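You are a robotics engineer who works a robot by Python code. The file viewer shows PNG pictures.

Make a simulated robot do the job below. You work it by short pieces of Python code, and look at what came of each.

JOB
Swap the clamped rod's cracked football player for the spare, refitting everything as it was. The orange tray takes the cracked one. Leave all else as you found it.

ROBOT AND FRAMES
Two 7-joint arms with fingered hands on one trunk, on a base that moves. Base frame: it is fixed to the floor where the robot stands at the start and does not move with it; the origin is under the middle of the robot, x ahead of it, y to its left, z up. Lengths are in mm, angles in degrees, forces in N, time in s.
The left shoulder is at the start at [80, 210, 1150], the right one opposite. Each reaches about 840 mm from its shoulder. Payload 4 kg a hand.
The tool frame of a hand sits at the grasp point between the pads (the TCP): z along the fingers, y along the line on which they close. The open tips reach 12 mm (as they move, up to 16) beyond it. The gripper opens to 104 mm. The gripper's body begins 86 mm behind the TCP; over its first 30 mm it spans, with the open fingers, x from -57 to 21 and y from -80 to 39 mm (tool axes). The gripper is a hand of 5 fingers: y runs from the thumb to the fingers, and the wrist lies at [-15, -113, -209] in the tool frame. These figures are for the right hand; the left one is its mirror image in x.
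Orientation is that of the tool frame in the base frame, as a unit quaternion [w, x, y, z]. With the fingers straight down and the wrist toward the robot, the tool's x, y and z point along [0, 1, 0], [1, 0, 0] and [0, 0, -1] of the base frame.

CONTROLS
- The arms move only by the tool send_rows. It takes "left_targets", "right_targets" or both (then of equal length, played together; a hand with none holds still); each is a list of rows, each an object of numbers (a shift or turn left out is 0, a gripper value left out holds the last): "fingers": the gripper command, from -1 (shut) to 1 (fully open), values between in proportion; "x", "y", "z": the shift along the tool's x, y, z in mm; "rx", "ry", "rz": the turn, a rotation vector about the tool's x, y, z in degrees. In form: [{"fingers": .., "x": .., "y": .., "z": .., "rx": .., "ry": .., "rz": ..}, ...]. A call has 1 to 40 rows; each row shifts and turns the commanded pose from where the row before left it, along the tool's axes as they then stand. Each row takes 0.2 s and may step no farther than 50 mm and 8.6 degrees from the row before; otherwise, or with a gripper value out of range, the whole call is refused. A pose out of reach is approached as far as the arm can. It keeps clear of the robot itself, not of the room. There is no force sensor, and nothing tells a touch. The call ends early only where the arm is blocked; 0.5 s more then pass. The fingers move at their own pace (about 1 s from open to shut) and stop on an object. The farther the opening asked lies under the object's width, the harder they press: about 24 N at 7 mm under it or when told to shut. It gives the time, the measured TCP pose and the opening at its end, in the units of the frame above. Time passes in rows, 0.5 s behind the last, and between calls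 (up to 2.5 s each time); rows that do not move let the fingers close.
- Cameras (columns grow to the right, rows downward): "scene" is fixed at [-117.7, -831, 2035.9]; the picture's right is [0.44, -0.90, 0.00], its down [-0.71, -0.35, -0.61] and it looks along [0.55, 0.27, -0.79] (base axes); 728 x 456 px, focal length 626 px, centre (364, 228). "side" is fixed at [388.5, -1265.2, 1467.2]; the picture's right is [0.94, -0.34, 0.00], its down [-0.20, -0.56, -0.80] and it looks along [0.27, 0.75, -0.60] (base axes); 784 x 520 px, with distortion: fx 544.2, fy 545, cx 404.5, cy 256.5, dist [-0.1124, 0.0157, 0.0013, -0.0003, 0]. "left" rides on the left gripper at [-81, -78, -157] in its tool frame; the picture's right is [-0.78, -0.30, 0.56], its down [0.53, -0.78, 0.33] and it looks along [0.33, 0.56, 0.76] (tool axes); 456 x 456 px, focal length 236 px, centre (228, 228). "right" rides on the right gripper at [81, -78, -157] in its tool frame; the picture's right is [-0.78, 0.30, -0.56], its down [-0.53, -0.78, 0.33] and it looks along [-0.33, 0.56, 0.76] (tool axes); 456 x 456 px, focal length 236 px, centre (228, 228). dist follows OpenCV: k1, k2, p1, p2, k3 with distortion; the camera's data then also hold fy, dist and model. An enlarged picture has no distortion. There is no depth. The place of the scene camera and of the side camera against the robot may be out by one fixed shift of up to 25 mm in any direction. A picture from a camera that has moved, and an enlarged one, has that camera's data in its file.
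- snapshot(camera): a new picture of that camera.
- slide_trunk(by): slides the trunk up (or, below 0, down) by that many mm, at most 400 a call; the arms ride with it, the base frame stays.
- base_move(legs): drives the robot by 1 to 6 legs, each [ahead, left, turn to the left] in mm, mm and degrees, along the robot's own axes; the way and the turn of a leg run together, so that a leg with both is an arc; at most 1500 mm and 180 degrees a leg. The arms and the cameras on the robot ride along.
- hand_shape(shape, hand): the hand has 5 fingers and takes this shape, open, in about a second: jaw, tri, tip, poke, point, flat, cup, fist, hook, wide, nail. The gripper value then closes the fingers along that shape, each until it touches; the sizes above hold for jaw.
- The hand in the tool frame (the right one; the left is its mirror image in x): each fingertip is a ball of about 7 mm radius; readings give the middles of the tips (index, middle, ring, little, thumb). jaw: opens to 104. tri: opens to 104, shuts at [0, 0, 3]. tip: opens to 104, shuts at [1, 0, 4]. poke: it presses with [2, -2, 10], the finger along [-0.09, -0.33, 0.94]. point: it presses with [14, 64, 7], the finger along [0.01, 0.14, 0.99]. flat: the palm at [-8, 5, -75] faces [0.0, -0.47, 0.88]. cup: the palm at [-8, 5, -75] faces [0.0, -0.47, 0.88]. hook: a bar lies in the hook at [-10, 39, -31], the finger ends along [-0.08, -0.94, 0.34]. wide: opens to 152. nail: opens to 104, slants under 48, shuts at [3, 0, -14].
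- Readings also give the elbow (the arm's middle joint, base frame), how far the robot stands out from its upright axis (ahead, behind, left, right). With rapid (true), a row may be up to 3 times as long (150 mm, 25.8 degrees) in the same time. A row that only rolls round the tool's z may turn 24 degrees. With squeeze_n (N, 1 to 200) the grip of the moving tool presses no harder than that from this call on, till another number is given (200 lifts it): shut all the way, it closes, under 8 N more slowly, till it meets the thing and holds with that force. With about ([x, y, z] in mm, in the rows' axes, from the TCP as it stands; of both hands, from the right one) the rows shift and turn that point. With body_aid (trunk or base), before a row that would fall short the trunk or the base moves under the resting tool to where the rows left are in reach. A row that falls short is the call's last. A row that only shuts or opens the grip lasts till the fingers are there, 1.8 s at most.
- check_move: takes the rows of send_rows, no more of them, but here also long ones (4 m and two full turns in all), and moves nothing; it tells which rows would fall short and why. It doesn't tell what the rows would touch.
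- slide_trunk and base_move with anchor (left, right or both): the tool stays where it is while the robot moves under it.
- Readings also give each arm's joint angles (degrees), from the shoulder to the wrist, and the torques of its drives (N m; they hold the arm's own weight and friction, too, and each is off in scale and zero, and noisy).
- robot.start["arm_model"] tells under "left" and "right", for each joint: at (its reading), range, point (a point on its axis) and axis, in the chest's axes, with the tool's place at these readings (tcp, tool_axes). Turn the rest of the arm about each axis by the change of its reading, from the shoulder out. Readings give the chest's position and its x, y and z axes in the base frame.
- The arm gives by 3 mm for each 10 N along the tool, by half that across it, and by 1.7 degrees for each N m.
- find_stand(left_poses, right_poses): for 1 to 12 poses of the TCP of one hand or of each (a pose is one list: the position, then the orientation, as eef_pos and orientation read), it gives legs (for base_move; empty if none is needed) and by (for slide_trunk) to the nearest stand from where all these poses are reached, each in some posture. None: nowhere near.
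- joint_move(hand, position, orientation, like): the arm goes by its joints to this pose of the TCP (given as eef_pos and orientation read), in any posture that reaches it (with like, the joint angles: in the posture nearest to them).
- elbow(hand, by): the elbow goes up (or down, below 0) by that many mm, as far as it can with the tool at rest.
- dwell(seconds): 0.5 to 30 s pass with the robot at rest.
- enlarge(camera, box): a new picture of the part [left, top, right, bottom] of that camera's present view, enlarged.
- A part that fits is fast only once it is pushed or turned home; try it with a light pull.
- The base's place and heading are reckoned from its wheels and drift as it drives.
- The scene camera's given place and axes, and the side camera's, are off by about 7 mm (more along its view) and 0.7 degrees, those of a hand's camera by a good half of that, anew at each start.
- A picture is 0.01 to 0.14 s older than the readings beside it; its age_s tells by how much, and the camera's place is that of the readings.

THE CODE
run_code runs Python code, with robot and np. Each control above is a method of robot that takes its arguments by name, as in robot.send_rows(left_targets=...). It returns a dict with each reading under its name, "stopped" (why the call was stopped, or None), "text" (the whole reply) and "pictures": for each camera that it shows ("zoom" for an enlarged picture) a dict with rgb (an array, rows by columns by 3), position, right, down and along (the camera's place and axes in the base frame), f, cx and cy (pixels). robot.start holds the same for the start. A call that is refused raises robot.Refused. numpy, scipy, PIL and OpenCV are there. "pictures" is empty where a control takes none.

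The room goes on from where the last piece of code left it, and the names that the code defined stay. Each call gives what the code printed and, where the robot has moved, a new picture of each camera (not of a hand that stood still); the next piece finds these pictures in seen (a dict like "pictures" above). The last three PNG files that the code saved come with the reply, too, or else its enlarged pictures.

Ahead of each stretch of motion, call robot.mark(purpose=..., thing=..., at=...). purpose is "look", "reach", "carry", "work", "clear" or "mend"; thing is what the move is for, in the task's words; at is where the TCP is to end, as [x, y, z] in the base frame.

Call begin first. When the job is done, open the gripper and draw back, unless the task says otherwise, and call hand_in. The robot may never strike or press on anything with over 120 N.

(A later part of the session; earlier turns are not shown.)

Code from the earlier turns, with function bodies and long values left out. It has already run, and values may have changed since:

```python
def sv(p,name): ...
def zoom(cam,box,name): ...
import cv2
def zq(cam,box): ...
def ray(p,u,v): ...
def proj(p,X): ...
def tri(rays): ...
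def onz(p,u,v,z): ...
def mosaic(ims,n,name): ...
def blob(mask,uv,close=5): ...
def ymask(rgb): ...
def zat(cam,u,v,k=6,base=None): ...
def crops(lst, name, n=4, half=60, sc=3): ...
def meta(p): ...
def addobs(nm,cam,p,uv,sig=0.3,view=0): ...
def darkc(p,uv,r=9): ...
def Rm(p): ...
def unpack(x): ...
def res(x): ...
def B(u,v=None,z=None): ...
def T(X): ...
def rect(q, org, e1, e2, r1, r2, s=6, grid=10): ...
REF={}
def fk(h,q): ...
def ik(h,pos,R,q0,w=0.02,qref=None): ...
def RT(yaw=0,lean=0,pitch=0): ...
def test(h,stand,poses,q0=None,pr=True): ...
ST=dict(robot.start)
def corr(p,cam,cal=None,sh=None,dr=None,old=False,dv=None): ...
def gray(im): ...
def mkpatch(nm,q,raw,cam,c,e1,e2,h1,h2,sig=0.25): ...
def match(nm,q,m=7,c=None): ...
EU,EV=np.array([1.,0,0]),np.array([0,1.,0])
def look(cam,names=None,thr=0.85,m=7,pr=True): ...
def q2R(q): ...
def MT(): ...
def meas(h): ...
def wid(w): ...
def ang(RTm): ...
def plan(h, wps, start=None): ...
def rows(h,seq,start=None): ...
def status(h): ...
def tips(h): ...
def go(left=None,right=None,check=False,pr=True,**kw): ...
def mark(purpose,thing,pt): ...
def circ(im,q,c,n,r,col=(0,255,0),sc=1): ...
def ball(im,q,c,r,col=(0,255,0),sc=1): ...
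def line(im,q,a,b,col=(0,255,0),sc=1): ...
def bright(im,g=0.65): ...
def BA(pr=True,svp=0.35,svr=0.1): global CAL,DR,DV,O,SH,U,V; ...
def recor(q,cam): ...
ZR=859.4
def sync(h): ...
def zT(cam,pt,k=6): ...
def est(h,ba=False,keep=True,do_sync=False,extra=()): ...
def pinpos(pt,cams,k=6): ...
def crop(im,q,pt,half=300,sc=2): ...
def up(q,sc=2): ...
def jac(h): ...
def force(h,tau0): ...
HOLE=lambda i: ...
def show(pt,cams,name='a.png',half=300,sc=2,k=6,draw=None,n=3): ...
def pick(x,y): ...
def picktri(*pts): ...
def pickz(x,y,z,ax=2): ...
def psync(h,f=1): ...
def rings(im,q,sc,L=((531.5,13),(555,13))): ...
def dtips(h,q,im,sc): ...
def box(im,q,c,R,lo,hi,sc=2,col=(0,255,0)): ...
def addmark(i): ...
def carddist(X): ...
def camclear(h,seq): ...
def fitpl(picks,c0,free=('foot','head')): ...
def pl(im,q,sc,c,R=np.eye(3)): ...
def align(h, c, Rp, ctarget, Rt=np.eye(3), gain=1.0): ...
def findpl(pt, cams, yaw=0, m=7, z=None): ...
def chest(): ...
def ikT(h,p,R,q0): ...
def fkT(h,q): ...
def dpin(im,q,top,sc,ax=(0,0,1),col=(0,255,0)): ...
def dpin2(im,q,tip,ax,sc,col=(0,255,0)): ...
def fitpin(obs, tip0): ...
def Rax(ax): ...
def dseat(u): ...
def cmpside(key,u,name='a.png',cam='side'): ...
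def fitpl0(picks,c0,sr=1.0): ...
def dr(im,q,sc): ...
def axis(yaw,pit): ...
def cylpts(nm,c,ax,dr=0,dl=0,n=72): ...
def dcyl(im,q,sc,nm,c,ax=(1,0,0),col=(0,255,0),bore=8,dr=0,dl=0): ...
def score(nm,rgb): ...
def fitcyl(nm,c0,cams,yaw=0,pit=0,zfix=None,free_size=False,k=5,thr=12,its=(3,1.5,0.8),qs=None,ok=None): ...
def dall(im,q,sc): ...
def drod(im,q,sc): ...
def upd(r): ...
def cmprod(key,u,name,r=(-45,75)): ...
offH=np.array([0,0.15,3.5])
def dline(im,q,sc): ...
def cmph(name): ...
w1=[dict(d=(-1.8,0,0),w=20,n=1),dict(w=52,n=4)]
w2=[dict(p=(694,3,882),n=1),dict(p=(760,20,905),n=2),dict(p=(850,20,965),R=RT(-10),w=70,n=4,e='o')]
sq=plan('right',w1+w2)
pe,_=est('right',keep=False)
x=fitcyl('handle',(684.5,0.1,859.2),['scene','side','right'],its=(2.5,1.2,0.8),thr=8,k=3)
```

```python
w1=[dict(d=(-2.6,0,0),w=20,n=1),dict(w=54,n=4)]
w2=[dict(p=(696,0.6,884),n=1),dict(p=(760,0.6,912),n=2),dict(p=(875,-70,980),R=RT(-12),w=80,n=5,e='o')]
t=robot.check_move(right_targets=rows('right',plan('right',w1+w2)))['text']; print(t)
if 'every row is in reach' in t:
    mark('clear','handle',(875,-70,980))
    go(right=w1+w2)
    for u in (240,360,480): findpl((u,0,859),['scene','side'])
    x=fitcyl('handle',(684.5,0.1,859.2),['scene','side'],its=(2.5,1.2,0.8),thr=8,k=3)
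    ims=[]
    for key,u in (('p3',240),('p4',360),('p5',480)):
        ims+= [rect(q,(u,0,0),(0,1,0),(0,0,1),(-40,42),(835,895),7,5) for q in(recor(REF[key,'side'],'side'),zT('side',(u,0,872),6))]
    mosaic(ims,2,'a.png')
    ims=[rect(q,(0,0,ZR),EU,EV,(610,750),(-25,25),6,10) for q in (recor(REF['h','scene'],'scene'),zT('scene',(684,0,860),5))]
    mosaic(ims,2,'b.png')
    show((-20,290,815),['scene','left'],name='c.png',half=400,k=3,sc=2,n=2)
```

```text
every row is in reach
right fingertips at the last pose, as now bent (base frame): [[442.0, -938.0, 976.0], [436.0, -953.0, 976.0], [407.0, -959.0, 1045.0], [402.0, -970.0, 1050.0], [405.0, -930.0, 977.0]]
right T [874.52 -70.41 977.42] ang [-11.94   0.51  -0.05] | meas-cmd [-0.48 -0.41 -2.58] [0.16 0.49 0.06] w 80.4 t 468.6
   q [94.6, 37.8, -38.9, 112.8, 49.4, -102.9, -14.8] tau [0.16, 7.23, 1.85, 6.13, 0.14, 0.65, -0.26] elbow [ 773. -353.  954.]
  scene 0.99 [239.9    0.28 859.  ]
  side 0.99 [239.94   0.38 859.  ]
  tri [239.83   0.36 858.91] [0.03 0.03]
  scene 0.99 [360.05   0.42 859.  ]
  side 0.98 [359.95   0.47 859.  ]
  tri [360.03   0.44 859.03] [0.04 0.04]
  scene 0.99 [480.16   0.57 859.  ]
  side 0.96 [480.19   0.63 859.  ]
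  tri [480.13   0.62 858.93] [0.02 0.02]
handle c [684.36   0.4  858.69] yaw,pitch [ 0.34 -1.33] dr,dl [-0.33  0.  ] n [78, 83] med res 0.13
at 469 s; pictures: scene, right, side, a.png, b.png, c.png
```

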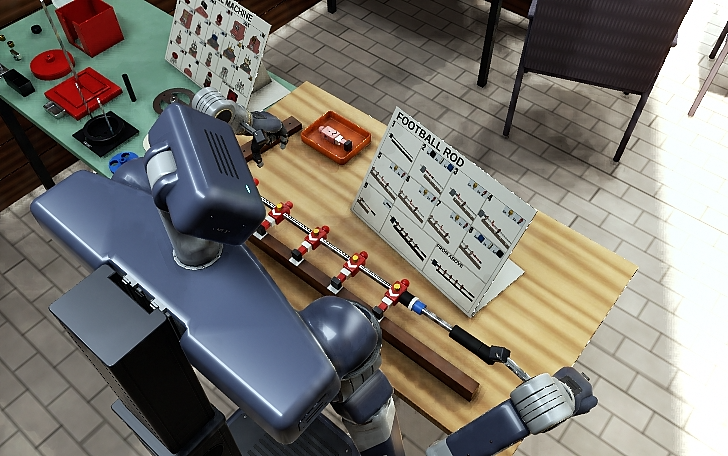

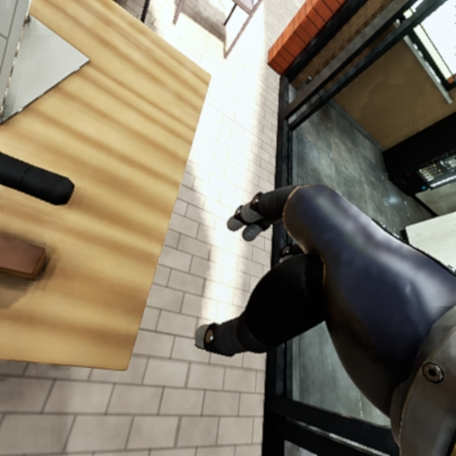

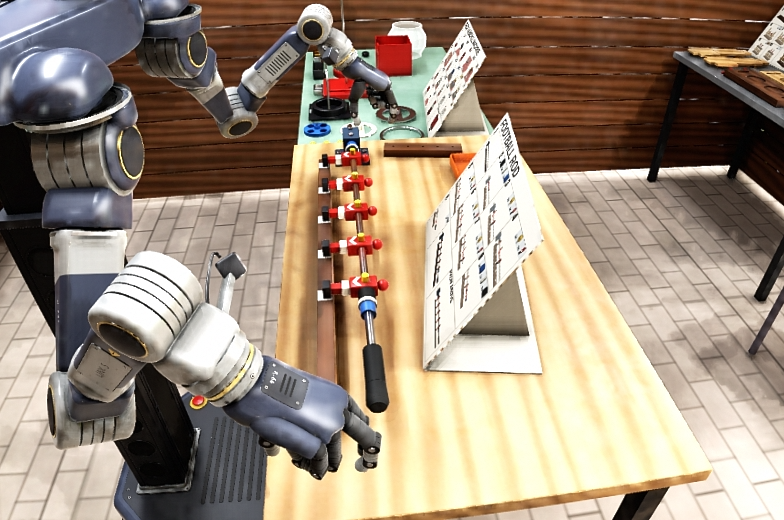

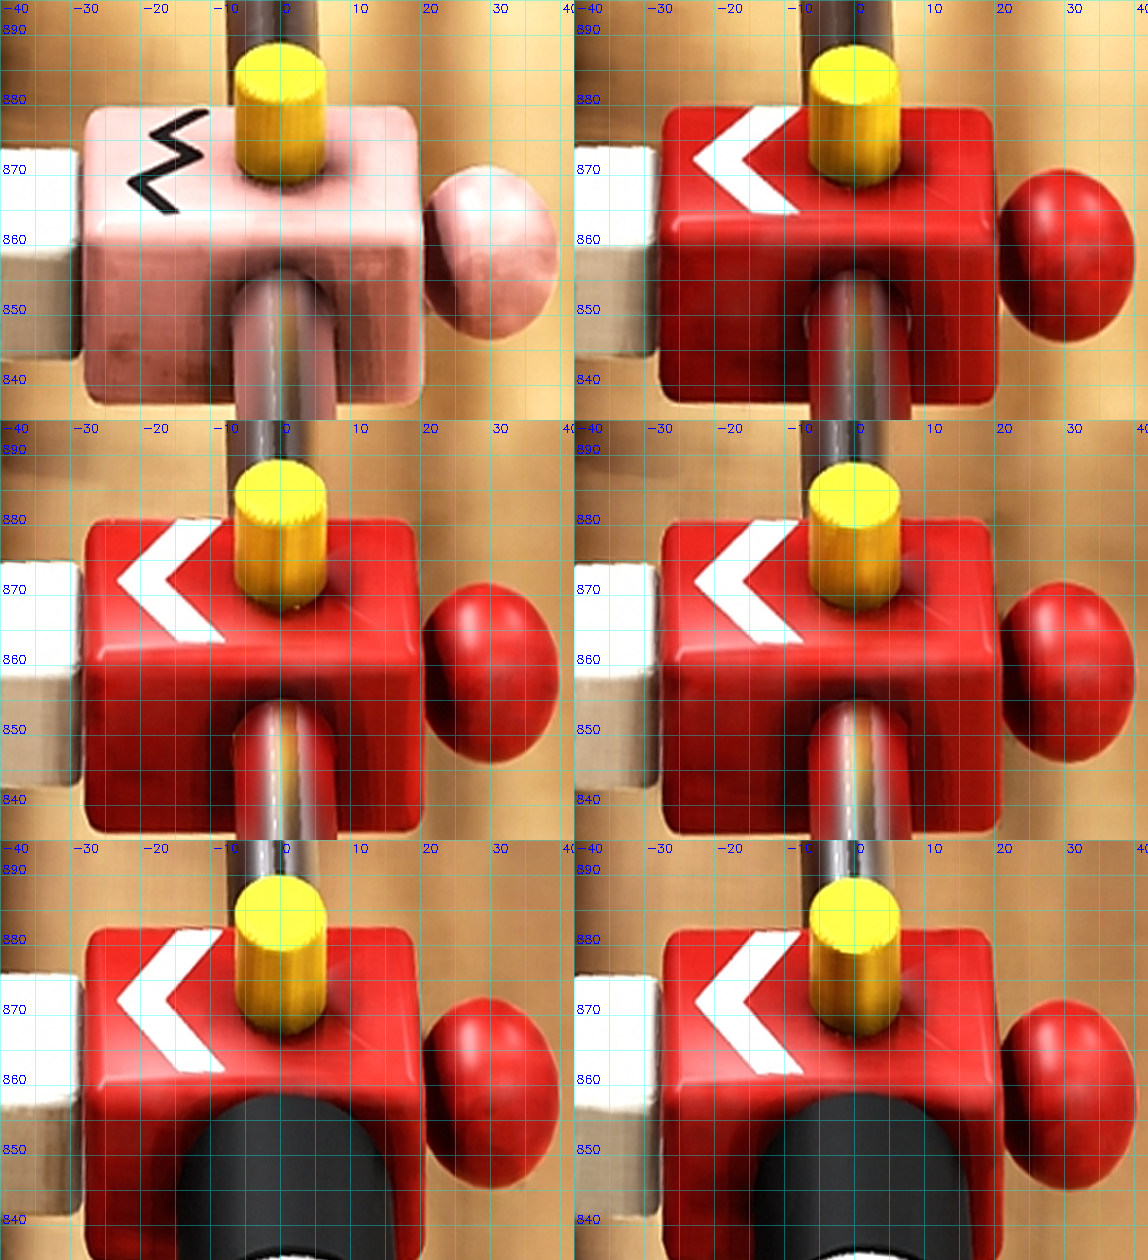

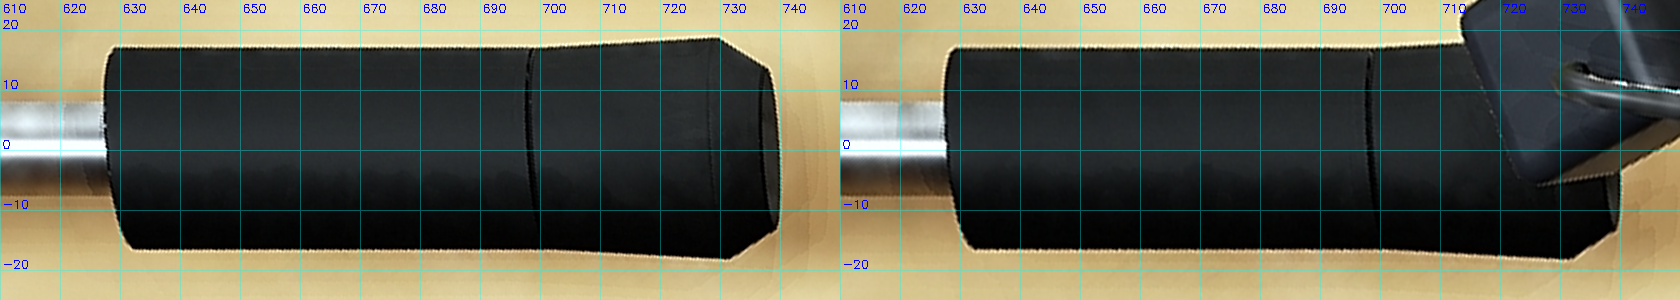

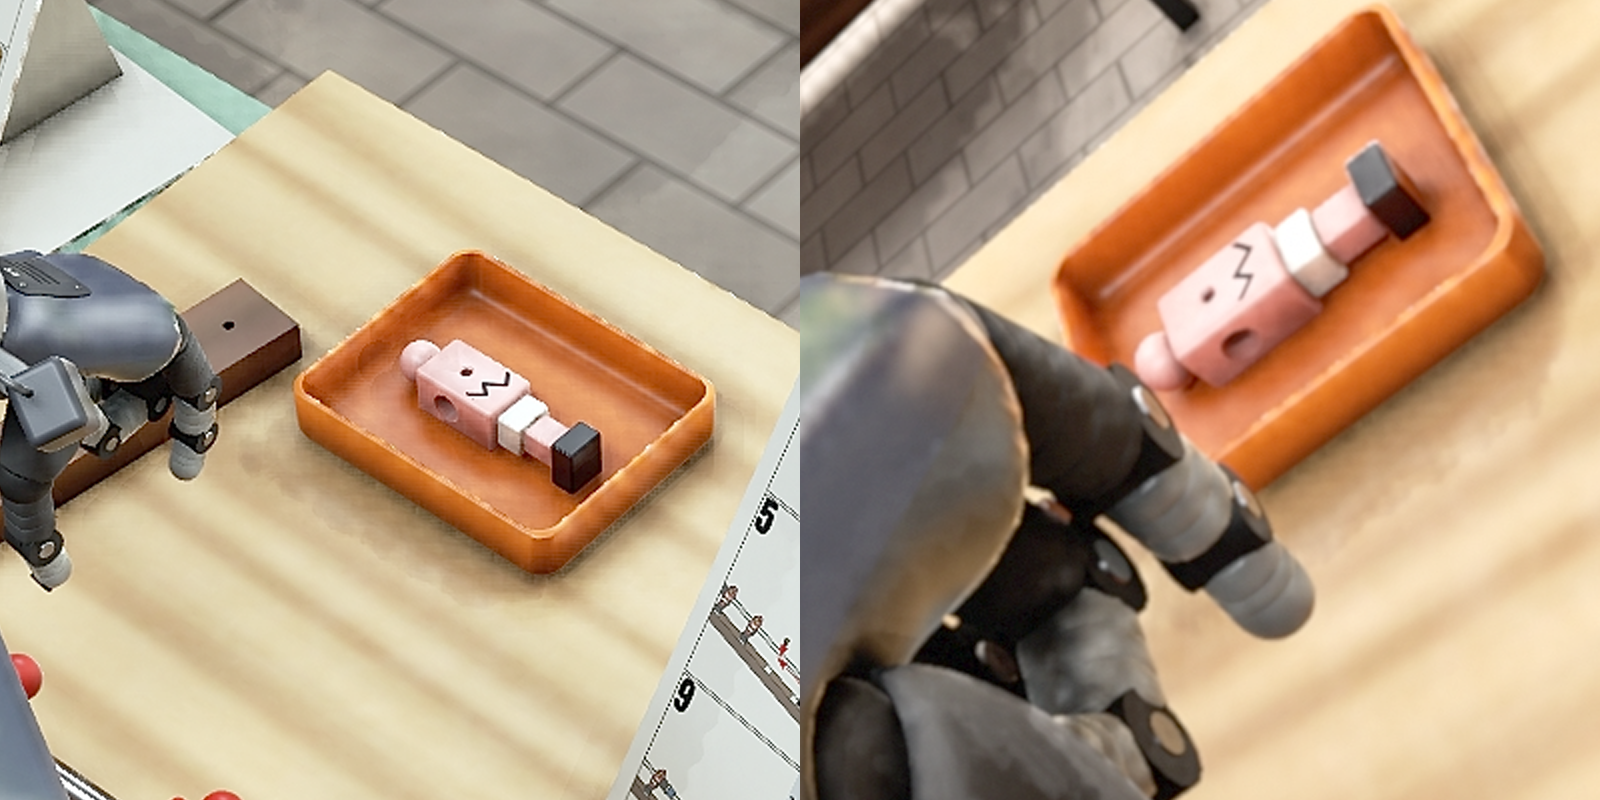

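```python
ims=[]
for c in('scene','side'):
    a=robot.start['pictures'][c]['rgb']; b=robot.snapshot(camera=c)['pictures'][c]['rgb']
    ims+=[cv2.resize(i,(900,int(900*i.shape[0]/i.shape[1])),interpolation=cv2.INTER_CUBIC) for i in(a,b)]
from PIL import Image
Image.fromarray(np.vstack([np.hstack(ims[:2]),np.hstack(ims[2:])])).save('a.png')
cmprod('p5',480,'b.png',(-30,85))
```

```text
at 469 s; pictures: a.png, b.png
```

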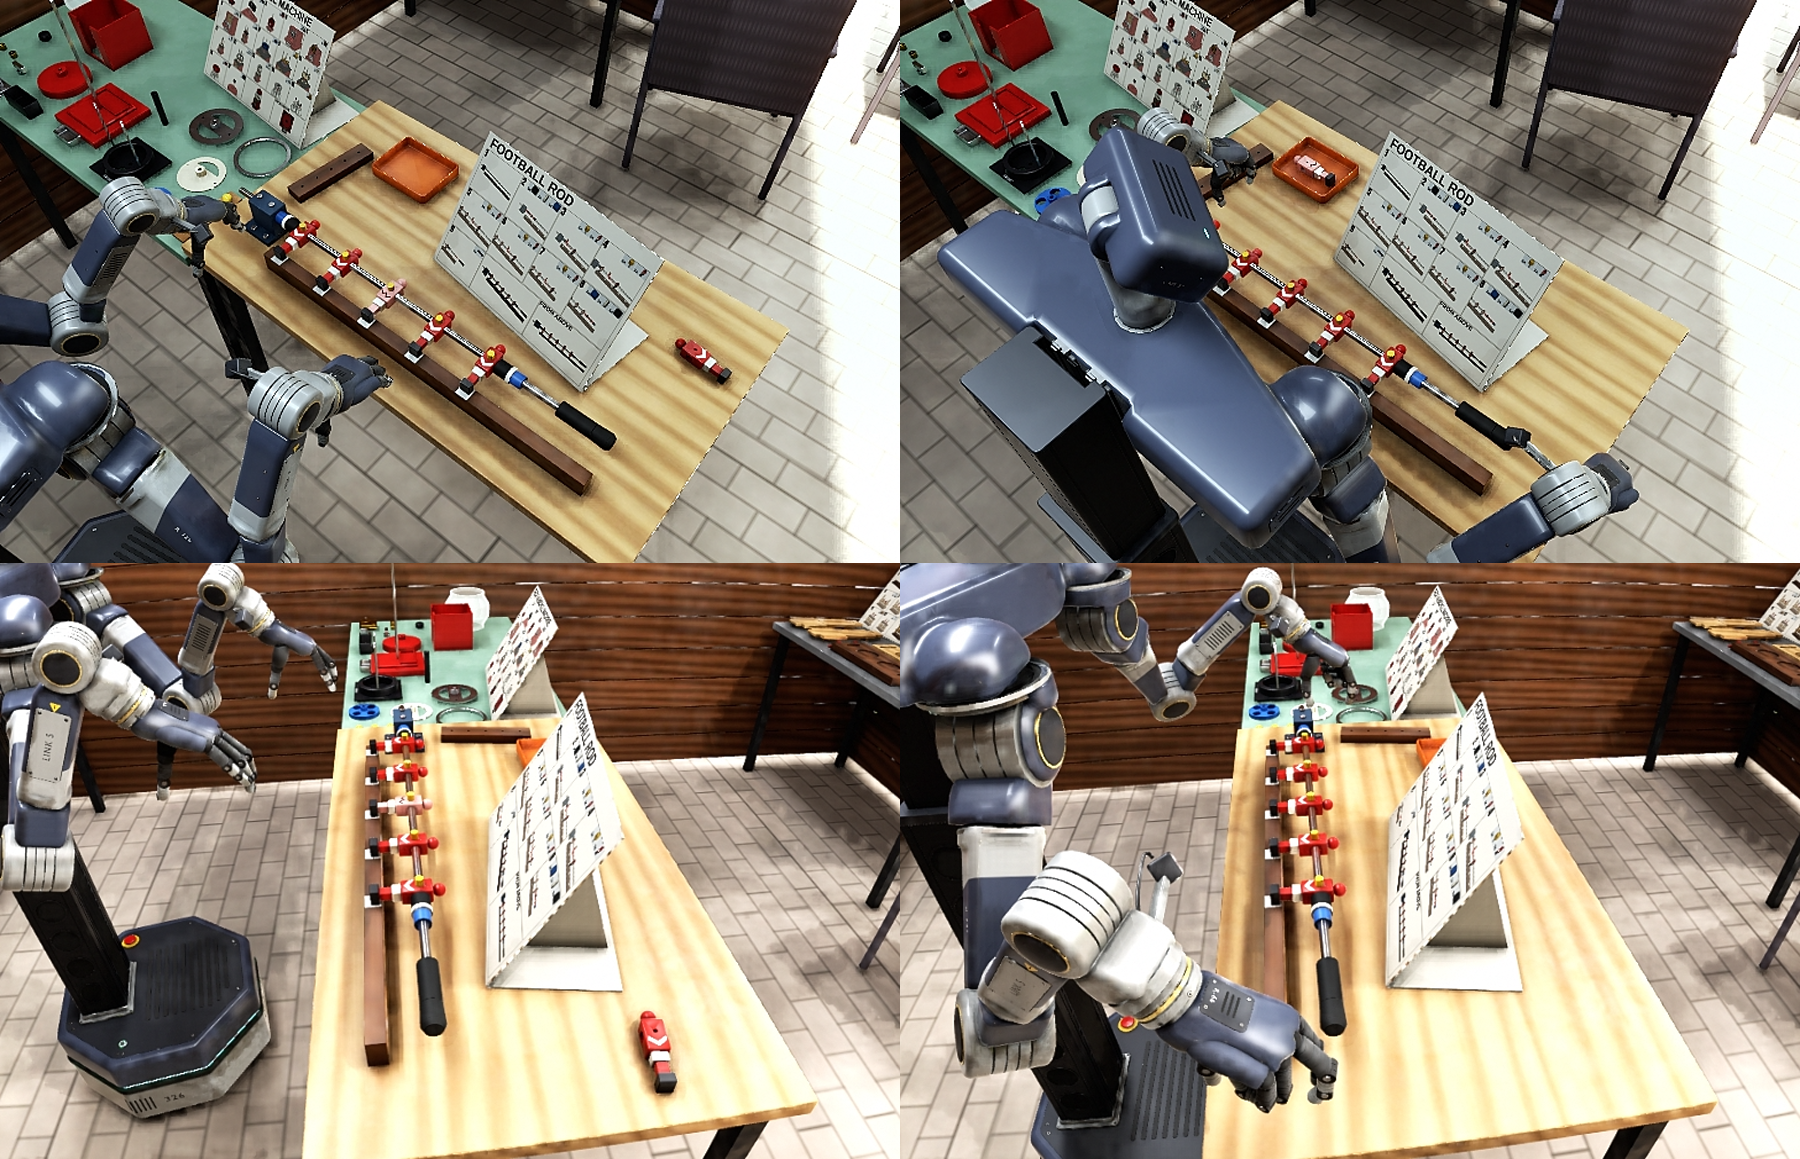

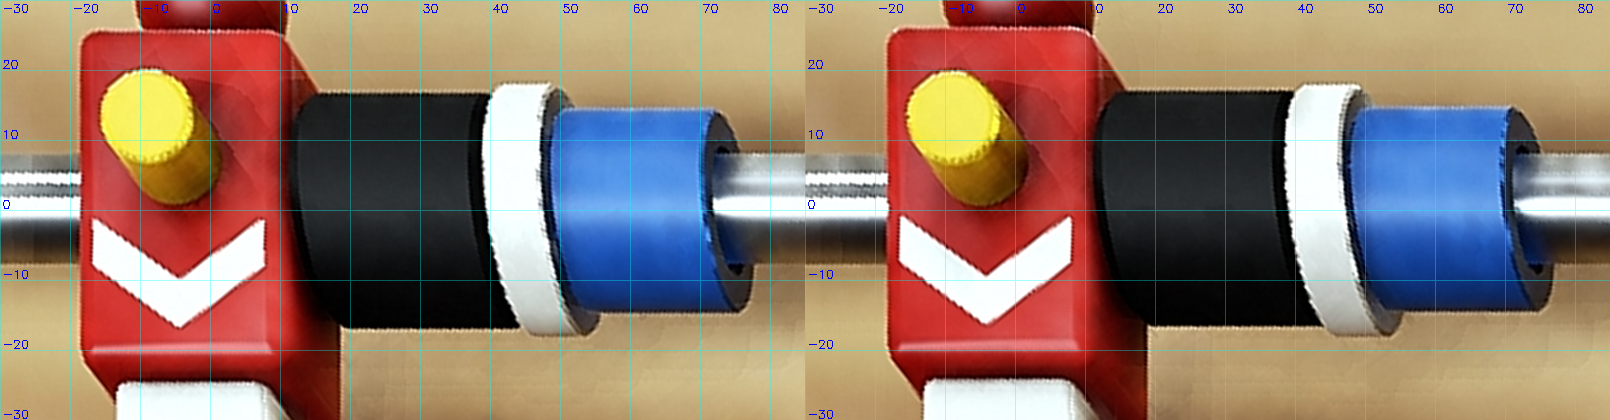

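Request:
hand_in()

```text
Handed in.
```

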